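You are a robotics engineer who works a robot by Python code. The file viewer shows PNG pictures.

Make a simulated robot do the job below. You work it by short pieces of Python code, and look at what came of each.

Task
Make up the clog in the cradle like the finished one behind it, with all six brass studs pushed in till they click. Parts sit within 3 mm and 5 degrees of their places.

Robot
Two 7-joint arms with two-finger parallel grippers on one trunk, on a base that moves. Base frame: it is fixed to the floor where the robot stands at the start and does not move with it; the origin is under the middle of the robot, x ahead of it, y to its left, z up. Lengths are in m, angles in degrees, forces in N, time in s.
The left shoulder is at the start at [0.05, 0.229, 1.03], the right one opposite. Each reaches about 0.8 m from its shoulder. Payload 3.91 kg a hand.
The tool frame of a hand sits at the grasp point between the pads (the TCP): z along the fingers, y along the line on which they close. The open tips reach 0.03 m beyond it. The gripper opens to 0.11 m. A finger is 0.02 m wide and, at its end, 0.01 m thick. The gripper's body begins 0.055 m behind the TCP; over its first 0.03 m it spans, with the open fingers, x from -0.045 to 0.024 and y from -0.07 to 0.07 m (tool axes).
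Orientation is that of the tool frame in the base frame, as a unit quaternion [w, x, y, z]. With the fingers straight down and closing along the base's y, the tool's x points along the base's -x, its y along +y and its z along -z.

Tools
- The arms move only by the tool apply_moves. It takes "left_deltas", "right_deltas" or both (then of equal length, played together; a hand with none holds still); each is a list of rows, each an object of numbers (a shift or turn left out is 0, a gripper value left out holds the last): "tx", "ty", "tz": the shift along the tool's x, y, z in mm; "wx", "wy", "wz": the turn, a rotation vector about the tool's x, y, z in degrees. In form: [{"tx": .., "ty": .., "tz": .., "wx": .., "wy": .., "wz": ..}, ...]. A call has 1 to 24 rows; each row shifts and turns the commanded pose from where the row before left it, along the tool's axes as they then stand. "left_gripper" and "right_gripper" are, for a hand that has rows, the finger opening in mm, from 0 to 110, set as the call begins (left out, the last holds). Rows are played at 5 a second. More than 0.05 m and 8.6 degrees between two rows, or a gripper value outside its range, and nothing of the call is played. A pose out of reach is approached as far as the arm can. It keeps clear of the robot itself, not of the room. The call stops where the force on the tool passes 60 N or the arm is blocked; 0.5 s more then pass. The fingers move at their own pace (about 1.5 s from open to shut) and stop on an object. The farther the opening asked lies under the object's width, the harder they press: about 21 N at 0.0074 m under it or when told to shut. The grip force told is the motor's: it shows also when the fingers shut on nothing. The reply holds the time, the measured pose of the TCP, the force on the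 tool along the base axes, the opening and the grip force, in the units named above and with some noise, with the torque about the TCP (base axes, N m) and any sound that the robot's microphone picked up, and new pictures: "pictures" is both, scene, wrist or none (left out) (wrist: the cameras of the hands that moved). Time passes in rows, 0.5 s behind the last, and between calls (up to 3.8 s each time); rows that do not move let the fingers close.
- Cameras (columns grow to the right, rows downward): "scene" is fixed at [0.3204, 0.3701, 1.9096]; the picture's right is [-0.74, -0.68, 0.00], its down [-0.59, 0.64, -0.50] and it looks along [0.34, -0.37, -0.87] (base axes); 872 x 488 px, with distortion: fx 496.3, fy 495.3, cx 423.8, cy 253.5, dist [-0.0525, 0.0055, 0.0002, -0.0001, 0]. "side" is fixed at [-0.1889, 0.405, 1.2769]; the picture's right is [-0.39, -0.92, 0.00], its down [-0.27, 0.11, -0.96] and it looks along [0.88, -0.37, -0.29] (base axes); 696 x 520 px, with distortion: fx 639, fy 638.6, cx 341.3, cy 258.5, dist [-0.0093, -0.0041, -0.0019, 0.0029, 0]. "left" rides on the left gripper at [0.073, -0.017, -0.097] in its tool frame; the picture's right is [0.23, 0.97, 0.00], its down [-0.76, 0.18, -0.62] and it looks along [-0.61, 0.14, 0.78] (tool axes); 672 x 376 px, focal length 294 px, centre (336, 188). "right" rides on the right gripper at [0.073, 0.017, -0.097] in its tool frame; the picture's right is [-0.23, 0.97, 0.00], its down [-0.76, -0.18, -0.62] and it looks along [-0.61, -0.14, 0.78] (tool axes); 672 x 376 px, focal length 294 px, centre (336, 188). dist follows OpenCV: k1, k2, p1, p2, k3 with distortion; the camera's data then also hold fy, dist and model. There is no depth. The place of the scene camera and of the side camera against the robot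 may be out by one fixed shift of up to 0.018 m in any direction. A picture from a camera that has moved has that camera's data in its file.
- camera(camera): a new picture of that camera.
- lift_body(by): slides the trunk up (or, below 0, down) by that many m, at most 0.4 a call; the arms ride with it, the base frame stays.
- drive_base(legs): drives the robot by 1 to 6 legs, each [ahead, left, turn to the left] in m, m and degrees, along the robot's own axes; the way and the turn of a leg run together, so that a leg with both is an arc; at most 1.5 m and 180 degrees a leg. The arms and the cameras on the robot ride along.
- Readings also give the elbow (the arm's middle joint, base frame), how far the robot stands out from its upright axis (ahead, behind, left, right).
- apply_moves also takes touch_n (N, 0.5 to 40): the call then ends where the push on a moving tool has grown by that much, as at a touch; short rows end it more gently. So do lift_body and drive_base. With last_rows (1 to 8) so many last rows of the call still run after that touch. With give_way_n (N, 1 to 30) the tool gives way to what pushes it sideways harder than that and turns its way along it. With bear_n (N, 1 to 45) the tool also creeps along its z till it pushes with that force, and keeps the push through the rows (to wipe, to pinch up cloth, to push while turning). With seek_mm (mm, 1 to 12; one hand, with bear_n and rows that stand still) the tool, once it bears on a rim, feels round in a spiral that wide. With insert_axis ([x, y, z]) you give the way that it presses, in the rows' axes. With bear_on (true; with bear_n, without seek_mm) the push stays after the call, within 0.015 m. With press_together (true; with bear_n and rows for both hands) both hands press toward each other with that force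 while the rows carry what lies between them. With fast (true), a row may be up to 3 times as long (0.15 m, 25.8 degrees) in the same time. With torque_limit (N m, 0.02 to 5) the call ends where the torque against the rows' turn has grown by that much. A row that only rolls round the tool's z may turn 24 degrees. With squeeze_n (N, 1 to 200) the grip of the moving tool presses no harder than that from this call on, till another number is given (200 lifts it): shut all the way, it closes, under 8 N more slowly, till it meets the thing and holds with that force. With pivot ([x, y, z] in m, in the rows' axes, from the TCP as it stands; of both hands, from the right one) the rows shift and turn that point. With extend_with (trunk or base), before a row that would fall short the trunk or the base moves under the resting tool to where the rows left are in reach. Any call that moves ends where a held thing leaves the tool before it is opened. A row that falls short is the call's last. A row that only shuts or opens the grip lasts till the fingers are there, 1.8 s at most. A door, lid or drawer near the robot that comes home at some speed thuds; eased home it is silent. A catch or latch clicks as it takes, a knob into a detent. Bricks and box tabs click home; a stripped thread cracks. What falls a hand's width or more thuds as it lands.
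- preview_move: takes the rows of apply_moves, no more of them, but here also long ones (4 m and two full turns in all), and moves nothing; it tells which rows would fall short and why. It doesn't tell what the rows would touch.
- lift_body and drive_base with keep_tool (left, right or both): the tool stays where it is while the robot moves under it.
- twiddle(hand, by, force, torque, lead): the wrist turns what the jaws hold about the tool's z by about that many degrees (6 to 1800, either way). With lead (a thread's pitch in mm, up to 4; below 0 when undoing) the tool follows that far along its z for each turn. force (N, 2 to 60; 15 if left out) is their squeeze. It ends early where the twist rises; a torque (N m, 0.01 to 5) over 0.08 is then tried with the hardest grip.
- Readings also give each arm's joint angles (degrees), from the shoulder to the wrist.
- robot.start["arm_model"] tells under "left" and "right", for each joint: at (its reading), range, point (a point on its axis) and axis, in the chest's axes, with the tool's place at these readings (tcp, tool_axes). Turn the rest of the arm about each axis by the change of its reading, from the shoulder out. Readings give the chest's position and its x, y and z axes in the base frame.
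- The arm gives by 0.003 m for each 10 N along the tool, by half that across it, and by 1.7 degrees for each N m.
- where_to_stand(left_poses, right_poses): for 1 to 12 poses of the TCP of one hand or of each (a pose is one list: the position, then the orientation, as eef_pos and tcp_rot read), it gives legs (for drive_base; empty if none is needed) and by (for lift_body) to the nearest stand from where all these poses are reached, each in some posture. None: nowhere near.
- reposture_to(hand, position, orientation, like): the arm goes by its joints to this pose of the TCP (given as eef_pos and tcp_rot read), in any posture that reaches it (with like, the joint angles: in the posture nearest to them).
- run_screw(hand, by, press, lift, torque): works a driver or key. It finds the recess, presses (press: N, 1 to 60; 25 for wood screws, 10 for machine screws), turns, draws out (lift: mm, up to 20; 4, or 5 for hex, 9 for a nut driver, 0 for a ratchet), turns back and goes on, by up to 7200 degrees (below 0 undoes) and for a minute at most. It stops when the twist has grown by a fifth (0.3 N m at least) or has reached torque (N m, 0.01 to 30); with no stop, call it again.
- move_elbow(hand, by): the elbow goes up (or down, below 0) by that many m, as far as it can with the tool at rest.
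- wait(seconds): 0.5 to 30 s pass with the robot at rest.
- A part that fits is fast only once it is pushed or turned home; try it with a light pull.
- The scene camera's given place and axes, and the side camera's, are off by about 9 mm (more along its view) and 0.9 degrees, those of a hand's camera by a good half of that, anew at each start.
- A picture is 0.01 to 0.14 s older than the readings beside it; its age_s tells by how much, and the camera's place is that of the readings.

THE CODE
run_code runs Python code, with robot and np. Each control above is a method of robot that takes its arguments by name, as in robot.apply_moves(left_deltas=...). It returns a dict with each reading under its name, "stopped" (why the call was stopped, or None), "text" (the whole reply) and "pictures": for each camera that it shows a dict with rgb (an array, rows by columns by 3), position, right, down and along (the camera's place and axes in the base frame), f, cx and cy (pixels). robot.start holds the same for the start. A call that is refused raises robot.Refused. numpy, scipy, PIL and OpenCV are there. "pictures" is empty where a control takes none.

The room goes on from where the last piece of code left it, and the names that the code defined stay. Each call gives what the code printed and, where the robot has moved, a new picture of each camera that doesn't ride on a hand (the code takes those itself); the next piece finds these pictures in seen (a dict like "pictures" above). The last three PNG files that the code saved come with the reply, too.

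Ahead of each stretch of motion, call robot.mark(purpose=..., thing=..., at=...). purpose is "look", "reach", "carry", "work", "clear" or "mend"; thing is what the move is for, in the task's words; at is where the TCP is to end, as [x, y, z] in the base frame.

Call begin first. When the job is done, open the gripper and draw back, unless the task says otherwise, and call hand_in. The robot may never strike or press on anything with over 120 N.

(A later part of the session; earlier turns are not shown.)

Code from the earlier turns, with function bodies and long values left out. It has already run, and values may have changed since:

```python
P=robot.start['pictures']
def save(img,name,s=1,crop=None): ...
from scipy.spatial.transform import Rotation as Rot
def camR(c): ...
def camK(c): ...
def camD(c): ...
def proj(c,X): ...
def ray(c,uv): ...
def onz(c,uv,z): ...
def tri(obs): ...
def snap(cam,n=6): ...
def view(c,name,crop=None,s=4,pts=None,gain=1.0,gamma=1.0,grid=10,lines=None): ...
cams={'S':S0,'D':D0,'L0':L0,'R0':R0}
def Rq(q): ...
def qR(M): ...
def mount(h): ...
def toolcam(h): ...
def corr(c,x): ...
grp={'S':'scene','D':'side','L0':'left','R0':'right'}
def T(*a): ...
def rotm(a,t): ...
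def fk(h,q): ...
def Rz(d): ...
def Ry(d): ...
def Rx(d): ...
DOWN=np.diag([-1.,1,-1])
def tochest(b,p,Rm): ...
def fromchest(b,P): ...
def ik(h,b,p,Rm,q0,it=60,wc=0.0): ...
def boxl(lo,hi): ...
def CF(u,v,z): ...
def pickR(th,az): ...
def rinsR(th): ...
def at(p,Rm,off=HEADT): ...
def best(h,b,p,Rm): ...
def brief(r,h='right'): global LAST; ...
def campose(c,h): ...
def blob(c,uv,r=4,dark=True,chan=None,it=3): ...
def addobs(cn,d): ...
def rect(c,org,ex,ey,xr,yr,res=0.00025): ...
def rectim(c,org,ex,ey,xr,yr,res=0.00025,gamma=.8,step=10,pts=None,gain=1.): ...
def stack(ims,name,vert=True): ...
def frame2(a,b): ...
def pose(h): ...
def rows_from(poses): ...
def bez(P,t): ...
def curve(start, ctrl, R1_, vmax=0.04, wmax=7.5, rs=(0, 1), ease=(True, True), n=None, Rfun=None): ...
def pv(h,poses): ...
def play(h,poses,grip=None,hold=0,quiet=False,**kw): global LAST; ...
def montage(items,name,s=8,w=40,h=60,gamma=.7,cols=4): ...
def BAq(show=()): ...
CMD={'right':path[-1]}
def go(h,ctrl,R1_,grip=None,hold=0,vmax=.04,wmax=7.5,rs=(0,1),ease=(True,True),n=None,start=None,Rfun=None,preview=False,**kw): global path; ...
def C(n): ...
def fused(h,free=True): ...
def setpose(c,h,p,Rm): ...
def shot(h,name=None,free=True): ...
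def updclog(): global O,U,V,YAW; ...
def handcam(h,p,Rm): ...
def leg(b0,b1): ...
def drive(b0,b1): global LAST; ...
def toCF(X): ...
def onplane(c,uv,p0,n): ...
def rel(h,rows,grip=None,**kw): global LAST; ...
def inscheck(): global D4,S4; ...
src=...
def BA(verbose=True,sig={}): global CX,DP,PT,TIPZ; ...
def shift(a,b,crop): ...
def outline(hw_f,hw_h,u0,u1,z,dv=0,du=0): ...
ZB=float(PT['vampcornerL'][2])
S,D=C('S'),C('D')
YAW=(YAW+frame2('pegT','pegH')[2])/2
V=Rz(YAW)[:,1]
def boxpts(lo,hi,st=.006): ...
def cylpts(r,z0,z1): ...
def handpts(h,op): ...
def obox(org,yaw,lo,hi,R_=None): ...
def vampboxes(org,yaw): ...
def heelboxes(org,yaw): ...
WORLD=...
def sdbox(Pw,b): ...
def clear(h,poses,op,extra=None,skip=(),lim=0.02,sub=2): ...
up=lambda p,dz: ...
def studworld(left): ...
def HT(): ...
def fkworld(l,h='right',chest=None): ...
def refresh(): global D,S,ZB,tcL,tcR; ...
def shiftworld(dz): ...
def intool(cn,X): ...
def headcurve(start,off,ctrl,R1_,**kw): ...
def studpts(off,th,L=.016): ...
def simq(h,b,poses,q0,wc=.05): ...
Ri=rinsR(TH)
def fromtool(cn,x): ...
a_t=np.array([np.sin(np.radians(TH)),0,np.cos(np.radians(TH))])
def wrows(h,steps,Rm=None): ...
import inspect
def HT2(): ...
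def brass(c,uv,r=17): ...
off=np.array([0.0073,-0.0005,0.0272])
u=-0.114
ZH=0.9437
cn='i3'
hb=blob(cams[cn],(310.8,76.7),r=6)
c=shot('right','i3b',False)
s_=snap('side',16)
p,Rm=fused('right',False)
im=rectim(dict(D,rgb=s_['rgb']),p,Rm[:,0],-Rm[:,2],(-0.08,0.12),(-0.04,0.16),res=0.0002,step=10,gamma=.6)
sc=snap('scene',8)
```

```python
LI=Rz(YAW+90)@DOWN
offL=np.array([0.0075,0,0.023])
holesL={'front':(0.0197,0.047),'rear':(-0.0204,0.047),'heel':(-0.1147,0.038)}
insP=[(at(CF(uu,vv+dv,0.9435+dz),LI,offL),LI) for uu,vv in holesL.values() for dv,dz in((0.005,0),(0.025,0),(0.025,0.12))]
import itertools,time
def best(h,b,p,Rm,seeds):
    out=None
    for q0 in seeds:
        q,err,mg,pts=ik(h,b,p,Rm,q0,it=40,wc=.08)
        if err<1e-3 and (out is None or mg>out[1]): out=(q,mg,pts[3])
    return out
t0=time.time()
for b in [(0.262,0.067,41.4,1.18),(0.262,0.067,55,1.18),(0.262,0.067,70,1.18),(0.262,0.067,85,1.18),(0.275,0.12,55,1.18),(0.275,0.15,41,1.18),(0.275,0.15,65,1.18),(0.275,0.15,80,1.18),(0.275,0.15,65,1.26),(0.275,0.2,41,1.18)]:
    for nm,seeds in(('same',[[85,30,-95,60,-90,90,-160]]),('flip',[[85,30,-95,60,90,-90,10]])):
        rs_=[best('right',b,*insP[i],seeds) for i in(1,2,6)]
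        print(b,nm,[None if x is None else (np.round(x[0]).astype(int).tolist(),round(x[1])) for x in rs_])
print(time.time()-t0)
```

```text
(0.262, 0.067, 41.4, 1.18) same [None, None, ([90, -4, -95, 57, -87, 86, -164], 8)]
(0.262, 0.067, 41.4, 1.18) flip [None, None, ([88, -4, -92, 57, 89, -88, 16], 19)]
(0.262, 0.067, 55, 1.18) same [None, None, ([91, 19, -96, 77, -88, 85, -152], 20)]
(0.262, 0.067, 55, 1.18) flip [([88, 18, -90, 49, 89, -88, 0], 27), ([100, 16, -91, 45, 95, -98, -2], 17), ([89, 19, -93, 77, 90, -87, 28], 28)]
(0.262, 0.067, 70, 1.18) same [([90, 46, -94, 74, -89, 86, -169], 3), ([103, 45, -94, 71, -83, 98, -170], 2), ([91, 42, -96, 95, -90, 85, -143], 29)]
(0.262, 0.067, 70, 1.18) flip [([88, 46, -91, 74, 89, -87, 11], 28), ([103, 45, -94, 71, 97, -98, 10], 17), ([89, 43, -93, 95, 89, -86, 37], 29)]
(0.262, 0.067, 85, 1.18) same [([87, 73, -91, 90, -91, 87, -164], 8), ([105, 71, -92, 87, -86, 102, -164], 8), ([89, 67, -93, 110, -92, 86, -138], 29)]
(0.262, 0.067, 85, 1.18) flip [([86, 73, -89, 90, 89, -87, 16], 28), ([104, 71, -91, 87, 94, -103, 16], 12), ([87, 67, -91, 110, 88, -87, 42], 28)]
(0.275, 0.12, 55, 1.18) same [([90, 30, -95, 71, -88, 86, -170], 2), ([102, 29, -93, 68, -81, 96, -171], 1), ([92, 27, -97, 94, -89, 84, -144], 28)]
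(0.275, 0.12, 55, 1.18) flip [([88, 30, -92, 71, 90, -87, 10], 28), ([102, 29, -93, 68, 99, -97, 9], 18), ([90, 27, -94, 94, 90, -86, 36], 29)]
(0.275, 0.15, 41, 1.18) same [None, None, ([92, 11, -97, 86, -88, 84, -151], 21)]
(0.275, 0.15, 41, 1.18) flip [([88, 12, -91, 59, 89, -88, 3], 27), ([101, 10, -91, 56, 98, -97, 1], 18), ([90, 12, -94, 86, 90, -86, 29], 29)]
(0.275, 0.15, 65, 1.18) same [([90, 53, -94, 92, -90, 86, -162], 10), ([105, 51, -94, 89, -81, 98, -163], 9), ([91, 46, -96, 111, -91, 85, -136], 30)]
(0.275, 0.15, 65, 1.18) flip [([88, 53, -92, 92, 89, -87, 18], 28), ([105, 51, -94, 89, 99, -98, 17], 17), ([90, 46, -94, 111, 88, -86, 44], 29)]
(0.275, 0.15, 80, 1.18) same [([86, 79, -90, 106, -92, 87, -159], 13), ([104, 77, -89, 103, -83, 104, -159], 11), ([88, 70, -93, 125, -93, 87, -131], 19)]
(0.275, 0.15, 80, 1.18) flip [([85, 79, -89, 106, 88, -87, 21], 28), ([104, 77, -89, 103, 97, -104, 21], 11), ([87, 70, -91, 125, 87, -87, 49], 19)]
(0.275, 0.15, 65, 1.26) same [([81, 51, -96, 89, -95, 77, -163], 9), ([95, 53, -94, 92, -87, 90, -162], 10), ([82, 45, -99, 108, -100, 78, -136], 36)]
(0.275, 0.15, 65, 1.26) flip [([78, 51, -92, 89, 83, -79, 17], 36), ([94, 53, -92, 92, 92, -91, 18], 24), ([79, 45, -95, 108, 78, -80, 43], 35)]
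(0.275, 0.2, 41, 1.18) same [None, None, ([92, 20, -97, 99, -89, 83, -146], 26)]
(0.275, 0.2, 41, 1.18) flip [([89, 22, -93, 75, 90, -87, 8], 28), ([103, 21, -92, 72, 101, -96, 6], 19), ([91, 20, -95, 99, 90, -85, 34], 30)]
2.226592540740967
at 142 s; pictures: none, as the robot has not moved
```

```python
for uv in[(170.8,396.8),(181,415),(202.3,463.8)]: print('model stud',toCF(onz(S,uv,1.0315)))
for uv in[(277.3,355),(289.3,369.7)]: print('own stud',toCF(onz(S,uv,0.9437)))
def leanR(az,lean): return Rz(az)@Ry(-lean)@DOWN
def cyc(k,hole,azp,azv):
    Rp_=pickR(40,azp);Rv=leanR(azv,20);e=np.array([np.cos(np.radians(azv)),np.sin(np.radians(azv)),0])
    P=np.array([0.85,0.262,ZB+0.008]);uu,vv=holesL[hole]
    keys=[(up(PT[k],.03),Rp_),(PT[k],Rp_),(up(PT[k],.03),Rp_),(P-e*.025+[0,0,.015],Rv),(P,Rv),(P+[-.02,.04,.15],leanR(60,8)),(CF(uu+.02,vv+.02,1.05),leanR(80,2)),(CF(uu,vv+.026,.9435),leanR(YAW+90,3)),(CF(uu,vv+.003,.9435),leanR(YAW+90,2))]
    return [(at(p,Rm,offL),Rm) for p,Rm in keys]
for b in[(0.275,0.11,80,1.18),(0.275,0.11,72,1.18),(0.275,0.13,70,1.20),(0.28,0.13,76,1.22)]:
    print(b)
    for k,hole in(('s2l','front'),('s1r','heel')):
        ks=cyc(k,hole,40,45);ps=[ks[0]]
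        for kk in ks[1:]: ps+=curve(ps[-1],[kk[0]],kk[1],n=4,ease=(False,False))[1:]
        o=simq('right',b,[ps[0]]*3+ps,[85,70,-110,100,-120,50,-100])[3:]
        for x in o[::4]:print('   ',k,np.round(x[0]).astype(int),round(x[1],4),round(x[2]),np.round(x[3],3))
```

```text
model stud [0.0475 0.1327 1.0315]
model stud [0.0079 0.1354 1.0315]
model stud [-0.0853  0.1503  1.0315]
own stud [ 0.02   -0.0493  0.9437]
own stud [-0.0205 -0.0493  0.9437]
(0.275, 0.11, 80, 1.18)
    s2l [  81  112 -105  112 -135   42 -116] 0.0 29 [ 0.782 -0.029  1.191]
    s2l [  76  109 -107  110 -142   37 -107] 0.0 22 [ 0.79  -0.013  1.195]
    s2l [  70  111  -98  112 -135   39 -111] 0.0 29 [ 0.785 -0.021  1.209]
    s2l [  57  120  -94  128 -119   42 -121] 0.0 16 [ 0.763 -0.044  1.253]
    s2l [  52  115  -91  122 -118   39 -121] 0.0 22 [ 0.779 -0.019  1.248]
    s2l [  52  115  -56  117  -81   74 -153] 0.0 19 [ 0.779 -0.012  1.26 ]
    s2l [  64   67  -40   95  -99  114 -158] 0.0 1 [0.807 0.196 1.134]
    s2l [  58   70  -55  100 -100   94 -161] 0.0 11 [0.81  0.175 1.126]
    s2l [  61   75  -60  104  -97   92 -159] 0.0 13 [0.815 0.156 1.141]
    s1r [  80  120 -107  122 -141   43 -111] 0.0 22 [ 0.761 -0.062  1.197]
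    s1r [  79  116 -112  120 -149   40 -103] 0.0 15 [ 0.77  -0.048  1.196]
    s1r [  74  119 -103  122 -142   41 -107] 0.0 22 [ 0.764 -0.055  1.212]
    s1r [  58  120  -95  128 -119   42 -122] 0.0 16 [ 0.763 -0.045  1.251]
    s1r [  53  115  -92  122 -118   40 -121] 0.0 22 [ 0.779 -0.02   1.247]
    s1r [  52  115  -57  117  -81   75 -153] 0.0 19 [ 0.779 -0.013  1.258]
    s1r [  70   58  -48  111  -93  115 -131] 0.0 0 [0.79  0.244 1.131]
    s1r [  66   61  -66  114 -101   95 -136] 0.0 20 [0.793 0.229 1.12 ]
    s1r [  71   64  -72  118  -98   93 -134] 0.0 22 [0.801 0.215 1.135]
(0.275, 0.11, 72, 1.18)
    s2l [  83   99 -104  109 -134   45 -115] 0.0 30 [ 0.794 -0.036  1.179]
    s2l [  75   96 -102  107 -140   41 -108] 0.0 24 [ 0.799 -0.023  1.18 ]
    s2l [  72   99  -94  109 -134   44 -113] 0.0 30 [ 0.795 -0.033  1.187]
    s2l [  63  108  -91  125 -118   51 -123] 0.0 19 [ 0.775 -0.07   1.213]
    s2l [  59  103  -88  119 -118   49 -123] 0.0 25 [ 0.787 -0.047  1.206]
    s2l [  68   95  -61  113  -90   88 -150] 0.0 22 [ 0.801 -0.016  1.193]
    s2l [  83   57  -65   88  -95  107 -159] 0.0 8 [0.804 0.182 1.167]
    s2l [  77   59  -77   92  -97   90 -162] 0.0 10 [0.805 0.173 1.146]
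    s2l [  80   63  -81   97  -95   89 -160] 0.0 12 [0.81  0.155 1.155]
    s1r [  82  106 -105  120 -140   47 -110] 0.0 24 [ 0.776 -0.07   1.184]
    s1r [  75  103 -105  118 -147   43 -102] 0.0 17 [ 0.785 -0.055  1.188]
    s1r [  71  105  -97  120 -141   45 -107] 0.0 23 [ 0.779 -0.064  1.198]
    s1r [  62  108  -91  125 -118   51 -123] 0.0 19 [ 0.775 -0.069  1.214]
    s1r [  58  103  -87  119 -118   49 -123] 0.0 25 [ 0.787 -0.047  1.207]
    s1r [  67   95  -61  113  -90   88 -150] 0.0 22 [ 0.801 -0.016  1.194]
    s1r [  84   49  -67  104  -91  108 -134] 0.0 7 [0.786 0.225 1.164]
    s1r [  79   49  -81  107  -98   91 -138] 0.0 24 [0.786 0.222 1.143]
    s1r [  83   52  -86  111  -96   89 -136] 0.0 26 [0.793 0.208 1.156]
(0.275, 0.13, 70, 1.2)
    s2l [  80   97 -105  108 -138   42 -112] 0.0 26 [ 0.791 -0.027  1.198]
    s2l [  72   94 -103  106 -144   38 -105] 0.0 20 [ 0.797 -0.013  1.197]
    s2l [  69   97  -95  108 -138   41 -111] 0.0 26 [ 0.792 -0.025  1.205]
    s2l [  60  106  -93  124 -122   47 -122] 0.0 20 [ 0.773 -0.059  1.232]
    s2l [  56  101  -89  118 -121   46 -122] 0.0 26 [ 0.786 -0.038  1.223]
    s2l [  65   96  -63  115  -91   84 -151] 0.0 21 [ 0.795 -0.017  1.215]
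    s2l [  80   58  -65   91  -96  105 -159] 0.0 10 [0.807 0.179 1.178]
    s2l [  74   59  -77   94  -99   88 -162] 0.0 10 [0.806 0.173 1.157]
    s2l [  77   63  -81   99  -97   87 -160] 0.0 12 [0.811 0.155 1.167]
    s1r [  79  104 -107  119 -145   44 -107] 0.0 19 [ 0.774 -0.061  1.205]
    s1r [  73  101 -108  116 -152   40  -98] 0.0 12 [ 0.783 -0.044  1.206]
    s1r [  70  104  -99  119 -146   42 -104] 0.0 18 [ 0.777 -0.055  1.216]
    s1r [  60  106  -93  124 -122   47 -122] 0.0 20 [ 0.773 -0.059  1.232]
    s1r [  56  101  -89  118 -121   46 -122] 0.0 26 [ 0.786 -0.038  1.223]
    s1r [  65   96  -63  115  -91   84 -151] 0.0 21 [ 0.795 -0.017  1.215]
    s1r [  81   49  -67  108  -92  106 -134] 0.0 9 [0.791 0.224 1.174]
    s1r [  77   49  -81  109 -101   89 -137] 0.0 26 [0.788 0.223 1.152]
    s1r [  80   52  -86  113  -99   87 -135] 0.0 28 [0.795 0.21  1.165]
(0.28, 0.13, 76, 1.22)
    s2l [  78  105 -110  110 -144   37 -106] 0.0 20 [ 0.794 -0.013  1.227]
    s2l [  73  102 -111  107 -152   34  -96] 0.0 12 [0.802 0.006 1.226]
    s2l [  69  105 -102  110 -145   36 -102] 0.0 19 [ 0.796 -0.006  1.238]
    s2l [  56  112  -99  125 -129   39 -114] 0.0 19 [ 0.78  -0.03   1.273]
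    s2l [  52  107  -95  119 -127   37 -114] 0.0 25 [ 0.793 -0.006  1.264]
    s2l [  53  109  -62  119  -87   71 -151] 0.0 21 [ 0.788 -0.01   1.28 ]
    s2l [  65   67  -50   99  -98  106 -157] 0.0 9 [0.816 0.182 1.173]
    s2l [  59   67  -63  100 -103   88 -160] 0.0 12 [0.814 0.175 1.158]
    s2l [  62   71  -68  104 -100   86 -159] 0.0 13 [0.819 0.157 1.171]
    s1r [  79  112 -113  120 -152   40 -101] 0.0 12 [ 0.775 -0.046  1.232]
    s1r [  78  109 -119  117 -160   37  -92] 0.0 4 [ 0.785 -0.029  1.227]
    s1r [  75  112 -110  120 -153   39  -98] 0.0 11 [ 0.777 -0.041  1.239]
    s1r [  59  112 -101  125 -128   40 -116] 0.0 19 [ 0.778 -0.033  1.268]
    s1r [  54  107  -97  119 -127   38 -115] 0.0 25 [ 0.792 -0.009  1.261]
    s1r [  55  109  -63  119  -88   72 -151] 0.0 21 [ 0.789 -0.011  1.275]
    s1r [  69   57  -56  114  -96  108 -131] 0.0 7 [0.799 0.233 1.165]
    s1r [  65   57  -72  114 -106   90 -135] 0.0 25 [0.797 0.23  1.147]
    s1r [  69   60  -77  118 -103   88 -133] 0.0 26 [0.805 0.217 1.162]
at 142 s; pictures: none, as the robot has not moved
```

```python
c=C('i3b');view(c,'a.png',(0,0,336,376),s=2.8,grid=25,gamma=.5)
for uv in[(90,200),(85,285),(80,330),(60,370),(150,178)]:
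    print(uv,[np.round(onz(C('i3'),uv,z),2) for z in(0,.45,.75)])
view(cams['L0'],'b.png',s=1.7,grid=50,gamma=.7)
cl=snap('left',4);view(cl,'c.png',s=1.7,grid=50,gamma=.7)
print(robot.start['text'][:1500])
```

```text
(90, 200) [array([-0.58,  0.72,  0.  ]), array([-0.08,  0.54,  0.45]), array([0.26, 0.42, 0.75])]
(85, 285) [array([-0.61,  0.37,  0.  ]), array([-0.1 ,  0.33,  0.45]), array([0.25, 0.31, 0.75])]
(80, 330) [array([-0.64,  0.19,  0.  ]), array([-0.11,  0.23,  0.45]), array([0.24, 0.25, 0.75])]
(60, 370) [array([-0.73,  0.06,  0.  ]), array([-0.17,  0.15,  0.45]), array([0.21, 0.21, 0.75])]
(150, 178) [array([-0.28,  0.75,  0.  ]), array([0.1 , 0.55, 0.45]), array([0.35, 0.42, 0.75])]
clock: 0.0
left_eef_pos: [0.415, 0.3147, 1.2138]
left_tcp_rot: [0.001, -0.001, 1.0, 0.0]
left_force: [0.7, 0.3, 0.6]
left_torque: [0.03, 0.01, 0.02]
left_opening: 0.1101
left_finger_force: 0.0
left_joint angles: [-19.9, 146.1, 41.9, 67.6, 137.9, -112.7, 19.0]
left_elbow: [0.1536, 0.3877, 1.2726]
right_eef_pos: [0.4129, -0.0512, 1.1688]
right_tcp_rot: [0.001, 0.0, 1.0, 0.0]
right_force: [0.2, -0.1, 1.0]
right_torque: [-0.02, 0.0, -0.01]
right_opening: 0.11
right_finger_force: 0.0
right_joint angles: [128.4, 14.5, -83.9, 70.5, -57.4, 115.2, -114.4]
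right_elbow: [0.2873, -0.2893, 1.2181]
trunk travel left (down, up): [-0.25, 0.253]
robot x, y, heading: [-0.0018, 0.0014, -0.1]
stands out: [0.46, 0.295, 0.462, 0.353]
chest position: [0.0006, 0.001, 1.0288]
chest axes: [[1.0, 0.0, 0.0], [0.0, 1.0, 0.0], [0.0, 0.0, 1.0]]
at 142 s; pictures: a.png, b.png, c.png
```

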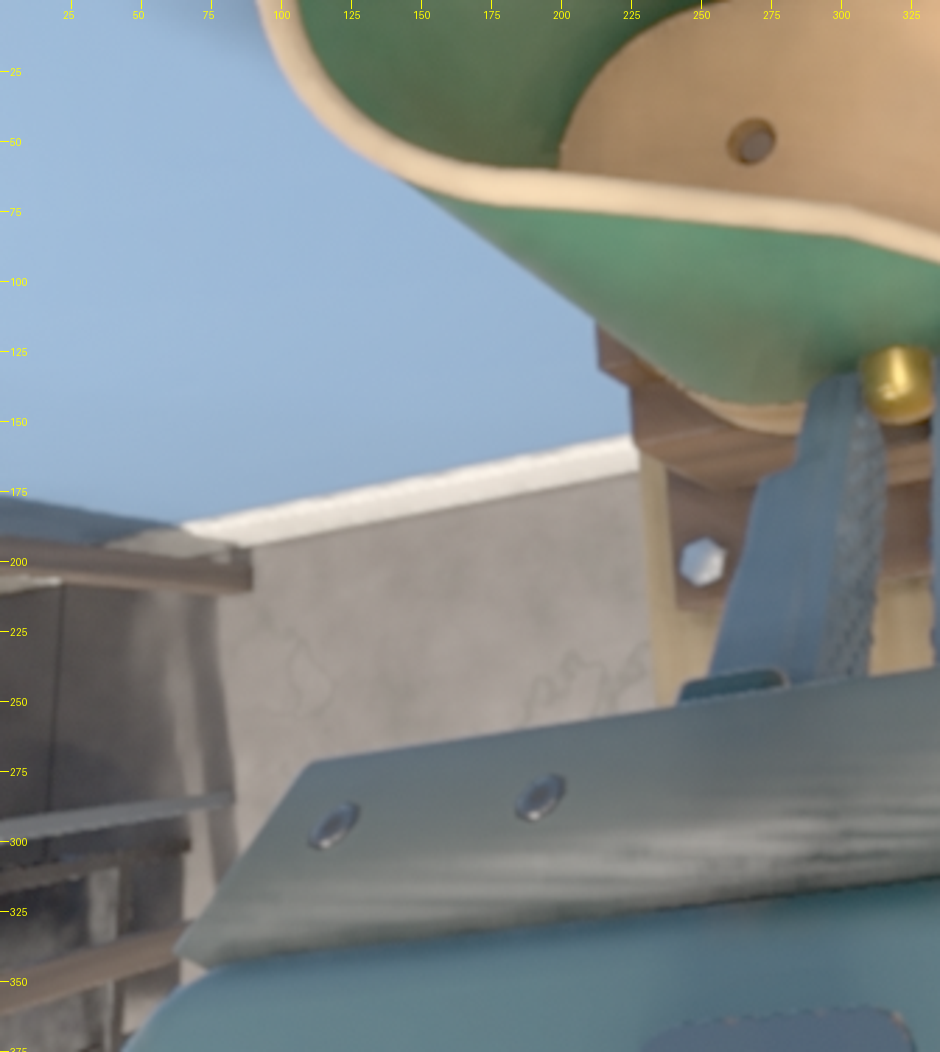

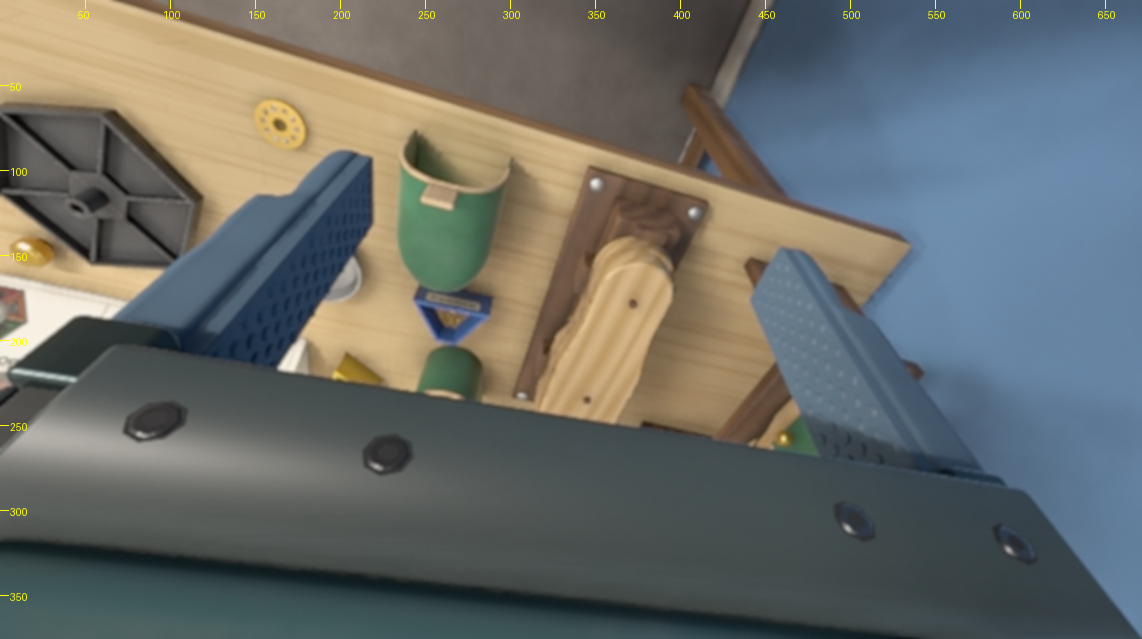

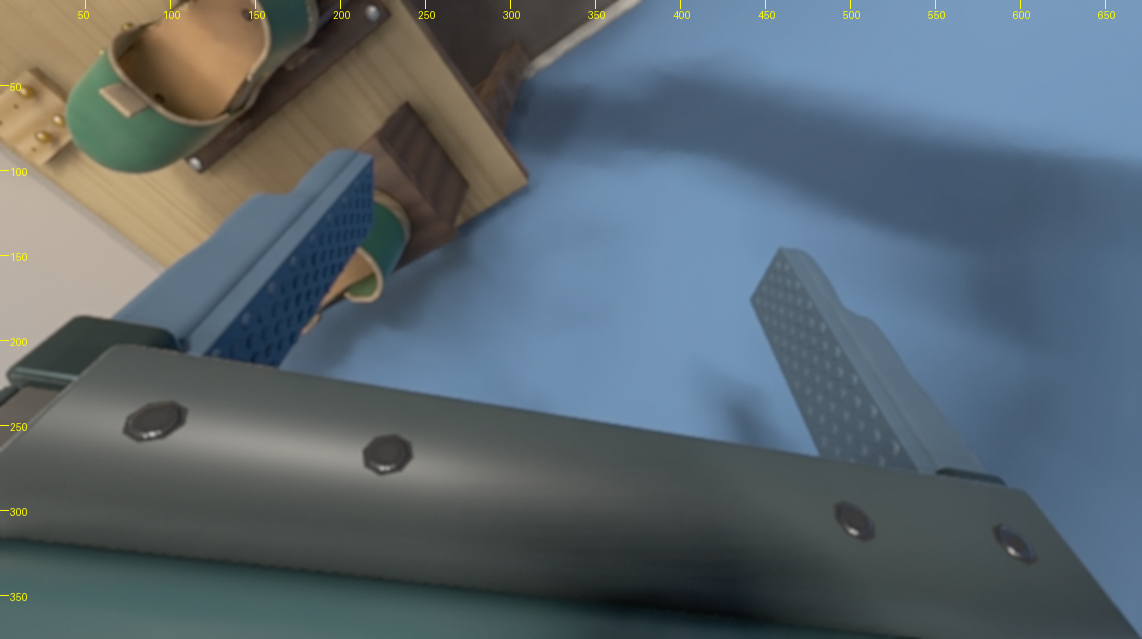

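```python
AZ=42;Rq_=pickR(40,AZ);GL=np.array([0.0075,-0.0006,0.0232])
WORLD['in']=[obox(CF(uu,vv,.9437),YAW,(-.007,-.006,-.007),(.007,.006,.007)) for uu,vv in((.0197,-.05),(-.0204,-.05))]
k='s1r';tgt=at(up(PT[k],.05),Rq_,GL)
st=(fused('right',False)[0]+V*0.0015,Ri);p0=st[0]
path=curve(st,[p0-V*0.07+[0,0,.025],tgt+np.array([-.09,-.05,.06]),tgt],Rq_,vmax=.04,wmax=8.2,rs=(0.08,1))
print(len(path)-1);clear('right',path[2:],24);pv('right',path)
clear('right',[path[-1],(at(PT[k],Rq_,GL),Rq_)],24,sub=6)
print(leg((0.2622,0.066,41.4),(0.272,0.11,73)))
```

```text
21
clearance mm (row): {}
21 rows; every row is in reach
clearance mm (row): {'fing-studs': (np.float64(1.4), 1.0), 'fing-block': (np.float64(7.6), 1.0), 'fing-bench': (np.float64(19.4), 1.0)}
[0.04283449995263789, 0.01579706244841504, 31.6]
at 142 s; pictures: scene, side
```

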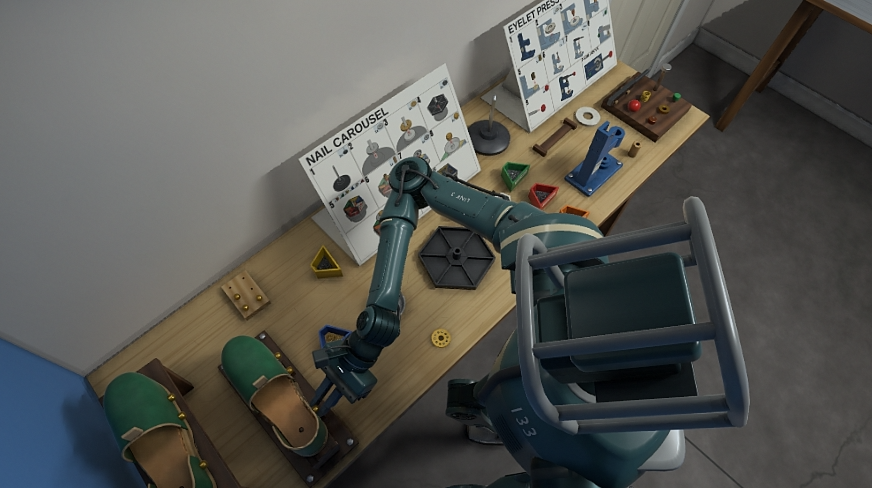

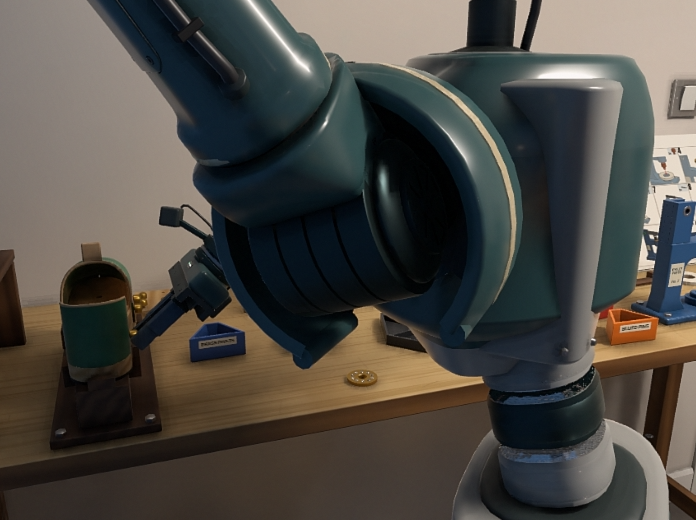

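```python
def studclear(pose_,op):
    Pw=pose_[0]+handpts('right',op)['fing']@pose_[1].T;o={}
    for j in('s1r','s1l','s2l'):
        d=Pw-PT[j];o[j]=round(1000*np.hypot(np.clip(np.hypot(d[:,0],d[:,1])-.007,0,None),np.clip(abs(d[:,2])-.0055,0,None)).min(),1)
    return o
for j in('s1r','s1l','s2l'):print(j,studclear((at(PT[j],Rq_,GL),Rq_),24))
robot.mark(purpose='clear',thing='third brass stud',at=[round(float(x),4) for x in fused('right',False)[0]])
r=rel('right',[dict(tx=0)],grip=24)
if 'heard' not in r:
    robot.mark(purpose='reach',thing='fourth brass stud',at=[round(float(x),4) for x in at(PT[k],Rq_,GL)])
    r=play('right',path);CMD['right']=path[-1]
    s_=snap('side',16);SIDE0=s_
    view(s_,'a.png',(40,230,200,390),s=6,grid=10,gamma=.7)
```

```text
s1r {'s1r': np.float64(4.4), 's1l': np.float64(3.0), 's2l': np.float64(28.2)}
s1l {'s1r': np.float64(9.1), 's1l': np.float64(4.4), 's2l': np.float64(2.1)}
s2l {'s1r': np.float64(29.1), 's1l': np.float64(7.6), 's2l': np.float64(4.4)}
t 142.1 stopped: None | pos [0.6074 0.3433 0.9538] CF [-0.1136 -0.0651  0.9538]
   F [1.4, -0.9, 0.6] T [-0.03, 0.01, -0.04] open 0.0242 grip 0.1 q [71.9, 41.3, -91.7, 123.5, -147.1, 50.1, 53.5]
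   {'chest position': [0.2622, 0.0657, 1.1788]}
t 146.7 stopped: None | pos [0.9025 0.2845 0.9496] err mm [ 1.8 -1.8  2. ] rot err [-0.05 -0.32  0.02]
   F [0.4, 0.3, 0.3] T [-0.02, -0.02, -0.02] open 0.0243 grip 0.0 q [101.9, 43.1, -123.8, 89.7, -121.6, 40.3, -112.4] elbow [0.7597, -0.0654, 1.2171]
   {"right joints allow a turn about the tool's z of": [340.0, -70.0], 'chest position': [0.2618, 0.0674, 1.1792]}
at 147 s; pictures: scene, side, a.png
```

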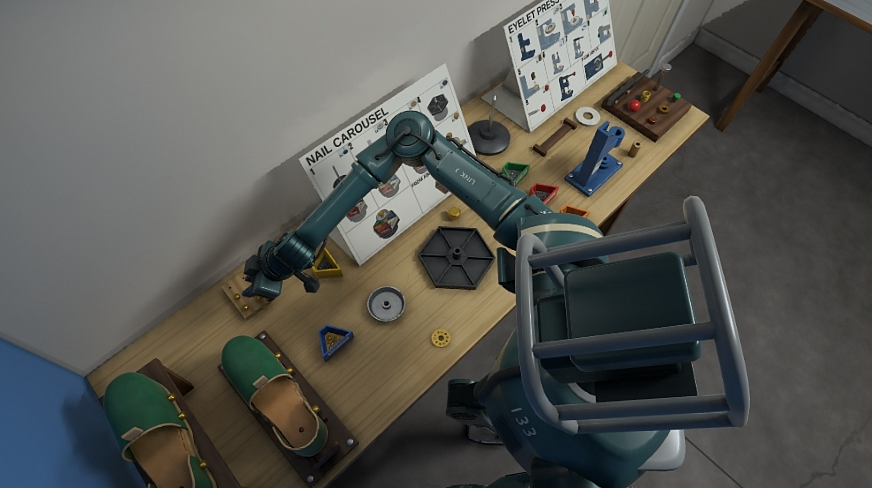

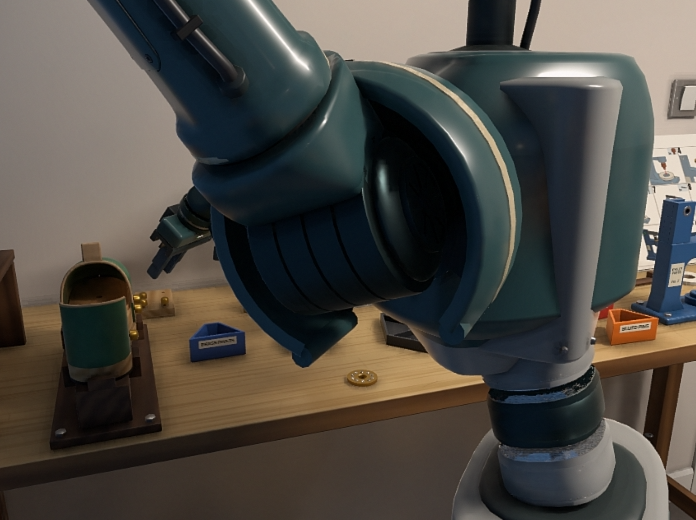

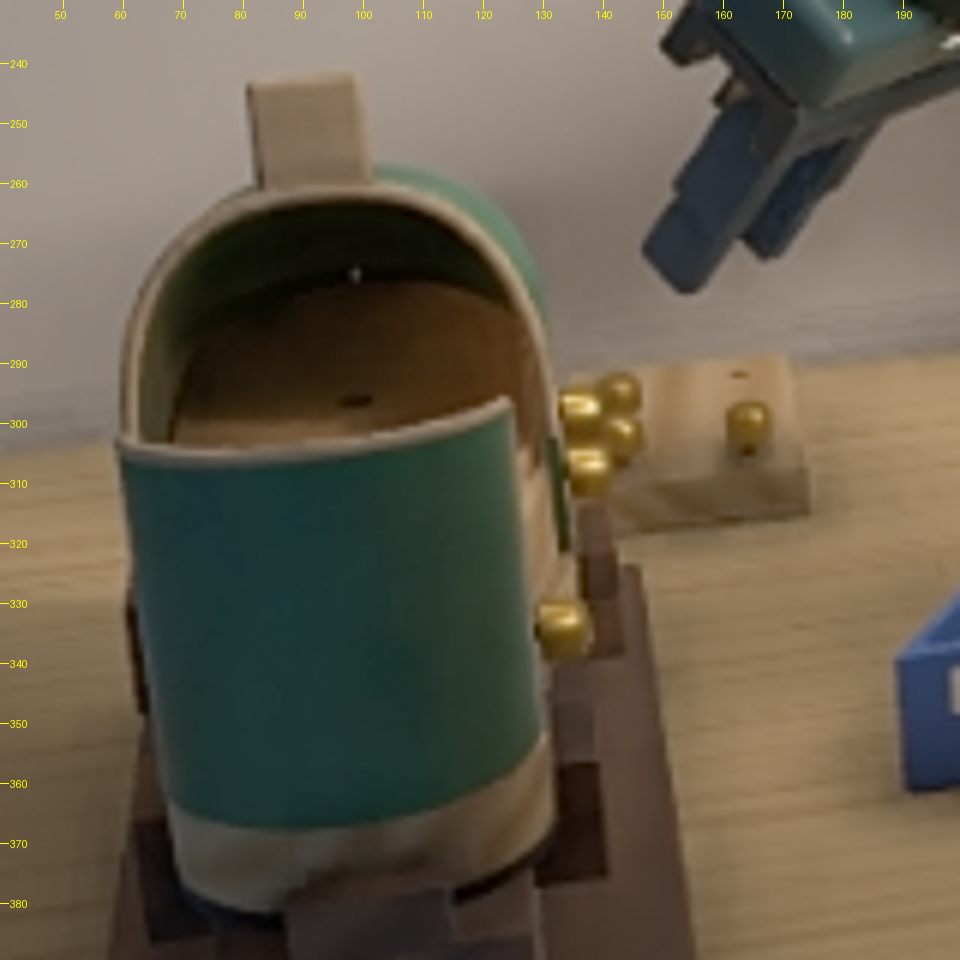

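```python
cl=snap('left',24)
pl=[campose(robot.camera(camera='left')['pictures']['left'],'left') for i in range(1)][0]
setpose(cl,'left',*pl);cams['L5']=cl;grp['L5']='left'
pts=[proj(C('L5'),CF(uu,vv,.9435))[0] for uu,vv in holesL.values()];print(pts)
view(cl,'a.png',(20,0,220,110),s=6,grid=10,gamma=.7)
view(cl,'b.png',(20,0,220,110),s=6,grid=10,gamma=.7,pts=pts)
for az in(25,30,35):
    for op in(21,24):print(az,op,studclear((at(PT['s1r'],pickR(40,az),GL),pickR(40,az)),op),studclear((at(PT['s1l'],pickR(40,az),GL),pickR(40,az)),op))
```

```text
[array([118.1942,  84.2684]), array([132.3022,  72.1187]), array([163.974 ,  35.5536])]
25 21 {'s1r': np.float64(2.9), 's1l': np.float64(2.9), 's2l': np.float64(25.4)} {'s1r': np.float64(7.0), 's1l': np.float64(2.9), 's2l': np.float64(7.1)}
25 24 {'s1r': np.float64(4.4), 's1l': np.float64(1.6), 's2l': np.float64(25.4)} {'s1r': np.float64(5.9), 's1l': np.float64(4.4), 's2l': np.float64(7.2)}
30 21 {'s1r': np.float64(2.9), 's1l': np.float64(2.2), 's2l': np.float64(26.4)} {'s1r': np.float64(7.2), 's1l': np.float64(2.9), 's2l': np.float64(5.5)}
30 24 {'s1r': np.float64(4.4), 's1l': np.float64(1.5), 's2l': np.float64(26.6)} {'s1r': np.float64(6.6), 's1l': np.float64(4.4), 's2l': np.float64(5.5)}
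35 21 {'s1r': np.float64(2.9), 's1l': np.float64(2.2), 's2l': np.float64(27.6)} {'s1r': np.float64(7.7), 's1l': np.float64(2.9), 's2l': np.float64(4.0)}
35 24 {'s1r': np.float64(4.4), 's1l': np.float64(1.6), 's2l': np.float64(27.9)} {'s1r': np.float64(7.4), 's1l': np.float64(4.4), 's2l': np.float64(3.7)}
at 147 s; pictures: a.png, b.png
```

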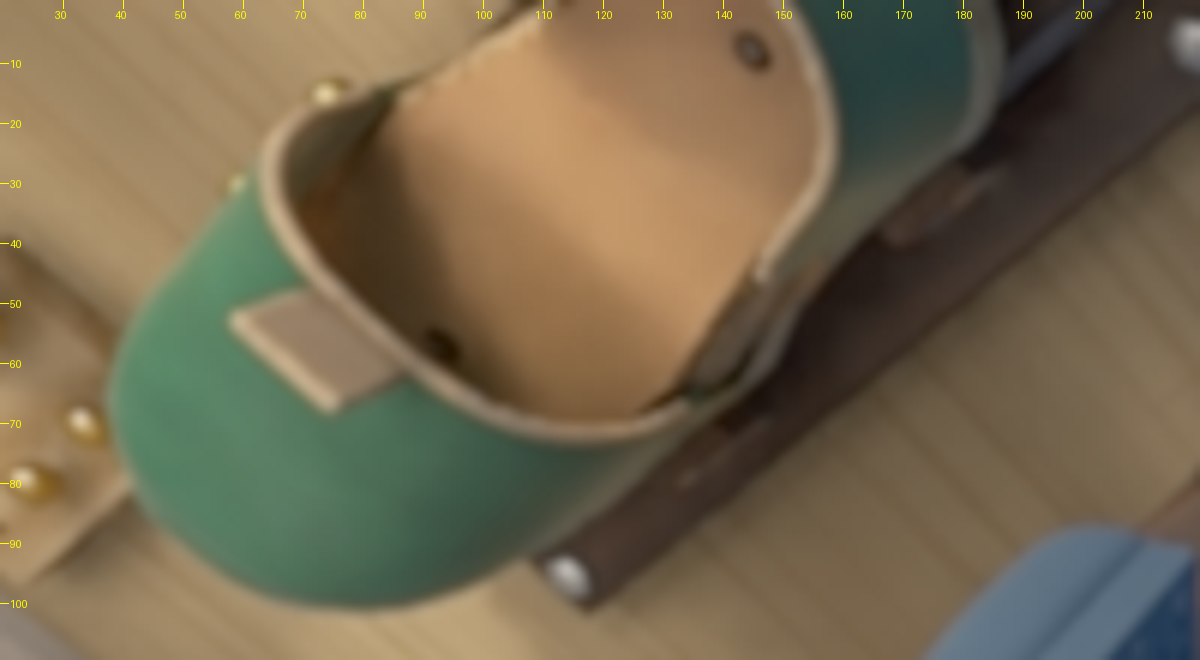

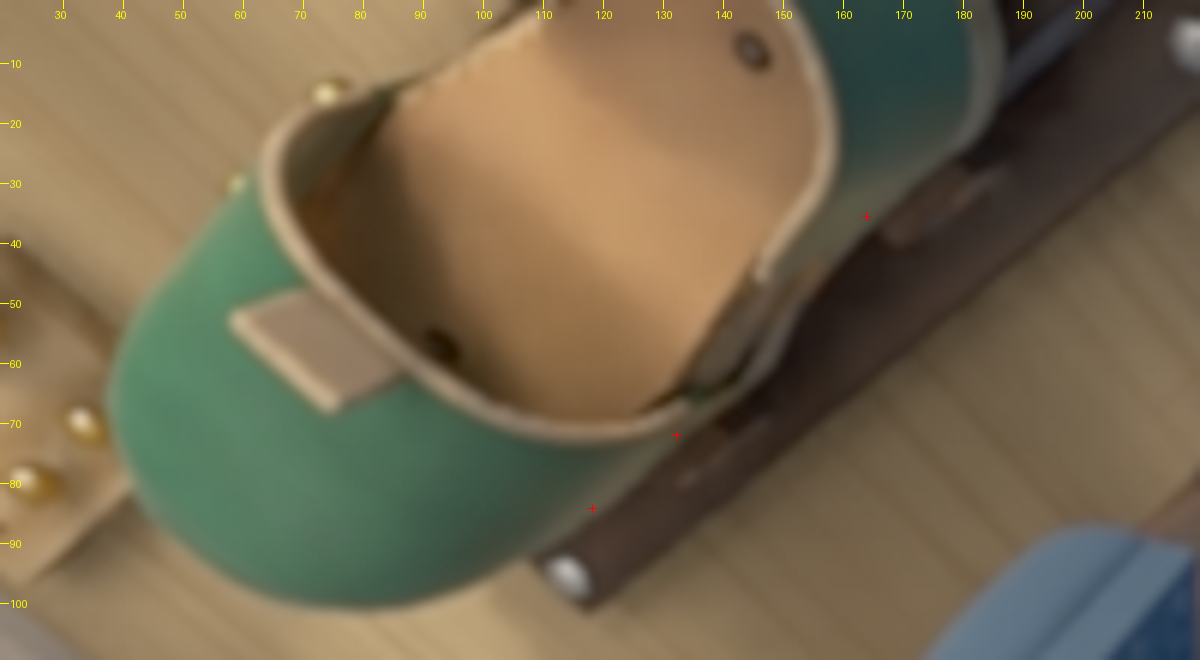

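```python
robot.mark(purpose='reach',thing='fourth brass stud, from a stand that reaches the left holes',at=[round(float(x),4) for x in at(PT['s1r'],Rq_,GL)])
r=robot.drive_base(legs=[leg((0.2622,0.0665,41.4),(0.272,0.11,73))],keep_tool='right');brief(r,'both')
c=shot('right','h_s1r')
print(pose('right')[0],np.degrees(Rot.from_matrix(pose('right')[1]@Rq_.T).as_rotvec()))
pts=[proj(C('h_s1r'),PT[j])[0] for j in('s1r','s1l','s2l')];print(np.round(pts,1))
view(c,'a.png',(240,0,420,150),s=6,grid=10,pts=pts)
```

```text
t 151.8 stopped: None
   left_eef_pos [0.0809, 0.5955, 1.3634]
   left_tcp_rot [0.001, -0.603, 0.798, 0.001]
   left_force [-0.1, -0.5, -0.5]
   left_torque [0.0, 0.01, -0.03]
   left_opening 0.1101
   left_finger_force 0.1
   left_joint angles [-20.0, 146.2, 42.1, 67.1, 137.9, -113.1, 18.9]
   left_elbow [-0.0621, 0.3682, 1.4239]
   right_eef_pos [0.8978, 0.2948, 0.9497]
   right_tcp_rot [0.319, -0.345, 0.874, 0.125]
   right_force [0.1, -0.3, -0.4]
   right_torque [-0.01, 0.01, 0.01]
   right_opening 0.0243
   right_finger_force 0.2
   right_joint angles [112.4, 115.0, -121.8, 120.8, -133.7, 56.2, -129.8]
   right_elbow [0.7547, -0.0829, 1.1262]
   robot x, y, heading [0.2727, 0.112, 74.4]
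   chest position [0.2695, 0.1101, 1.1783]
[0.8981 0.2952 0.9489] [ 0.0665 -0.101   1.1675]
[[295.3  48.1]
 [346.3  67.3]
 [312.9  95.7]]
at 152 s; pictures: scene, side, a.png
```

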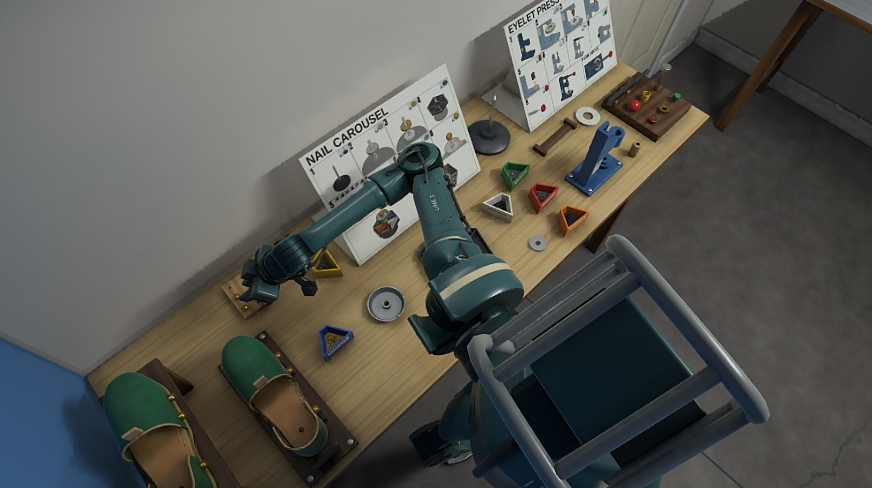

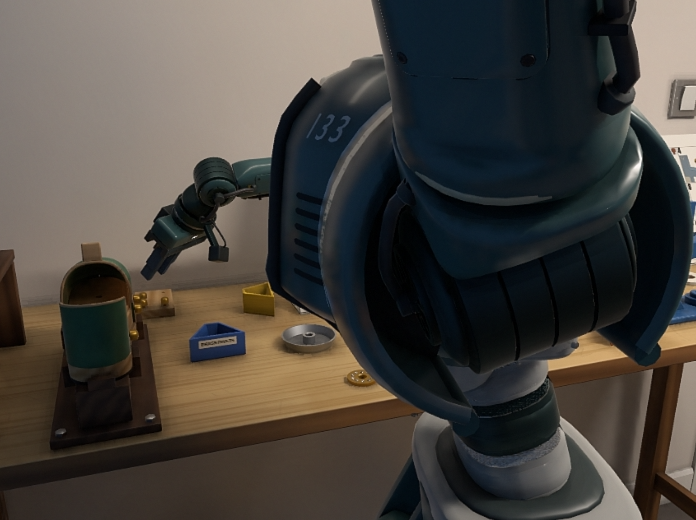

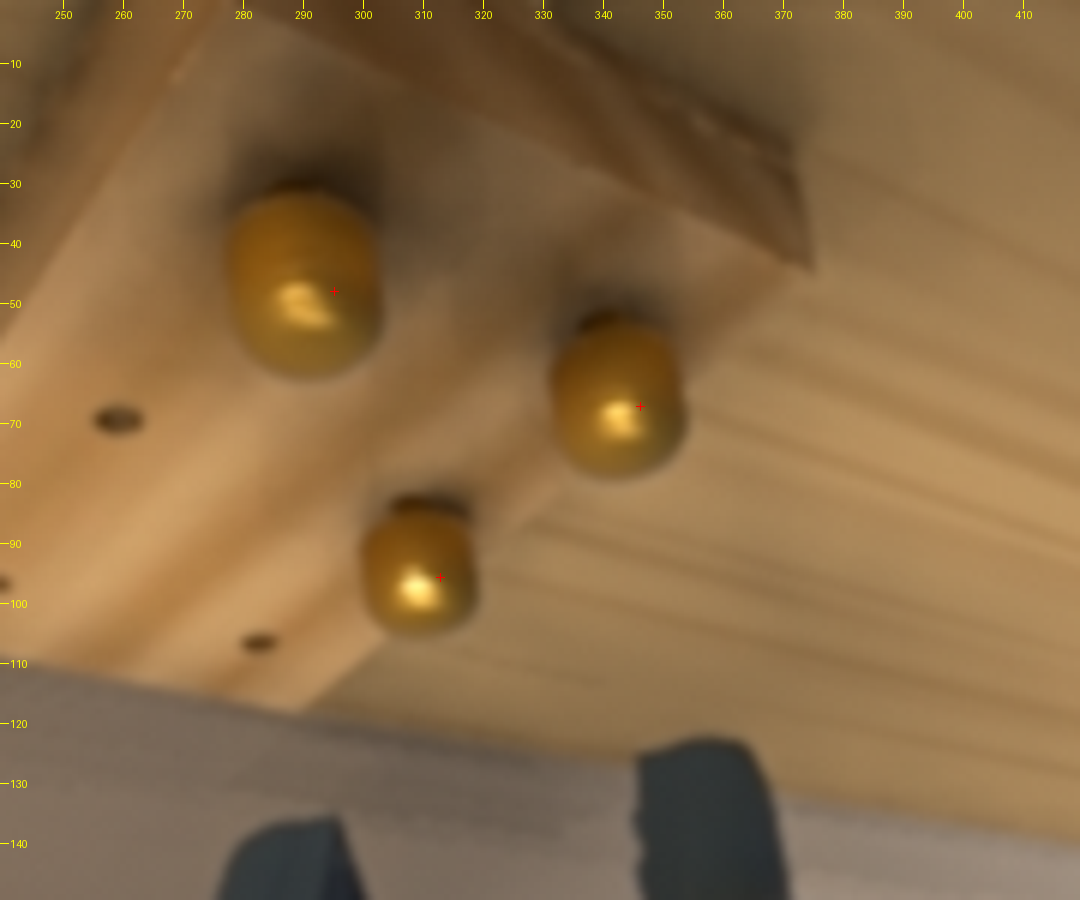

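```python
c=shot('right','h_s1r',False)
print([np.round(proj(C('h_s1r'),PT[j])[0],1) for j in('s1r','s1l','s2l')])
addobs('h_s1r',{'s1r':(290.3,47.0),'s1l':(342.5,66.0),'s2l':(309.3,94.8)})
BAq(('s1r','s1l','s2l'));refresh();print(DP['h_s1r'])
BS=(0.2700,0.1105,74.4,1.178)
CMD['right']=fused('right',False)
x=intool('h_s1r',PT['s1r']);print(x)
p,Rm=CMD['right'];Xs=p+Rm@x;print('stud by the arm',Xs,PT['s1r'])
Rq_=pickR(40,48)
tgt=at(Xs,Rq_,GL)
path=curve(CMD['right'],[up(tgt,.03),tgt],Rq_,n=6,rs=(0,.6))
clear('right',path[:-1],24)
print([studclear(q_,24) for q_ in path[-3:]])
P=np.array([0.85,0.262,ZB+0.008])
ks=[(at(p_,R_,offL),R_) for p_,R_ in[(up(PT['s1r'],.03),Rq_),(P,leanR(48,20)),(P+[-.02,.04,.15],leanR(60,8)),(CF(0.0197+.02,.067,1.05),leanR(80,2)),(CF(0.0197,.073,.9435),leanR(YAW+90,3)),(CF(0.0197,.05,.9435),leanR(YAW+90,2))]]
ps=[path[0],path[-1]]
for kk in ks: ps+=curve(ps[-1],[kk[0]],kk[1],n=3,ease=(False,False))[1:]
pv('right',ps)
```

```text
[array([289.4,  46.8]), array([341.4,  66.2]), array([308.5,  94.9])]
Traceback (most recent call last):
  File "code108", line 4, in <module>
    BAq(('s1r','s1l','s2l'));refresh();print(DP['h_s1r'])
    ~~~^^^^^^^^^^^^^^^^^^^^^
  File "code20", line 21, in BAq
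    with contextlib.redirect_stdout(b): BA(sig=SIG)
                                        ~~^^^^^^^^^
KeyError: np.float64(0.0074)
at 152 s; pictures: none, as the robot has not moved
```

```python
src=inspect.getsource(BA);print(src);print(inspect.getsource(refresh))
```

```text
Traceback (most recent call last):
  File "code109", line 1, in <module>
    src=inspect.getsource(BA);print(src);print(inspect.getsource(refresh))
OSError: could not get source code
at 152 s; pictures: none, as the robot has not moved
```

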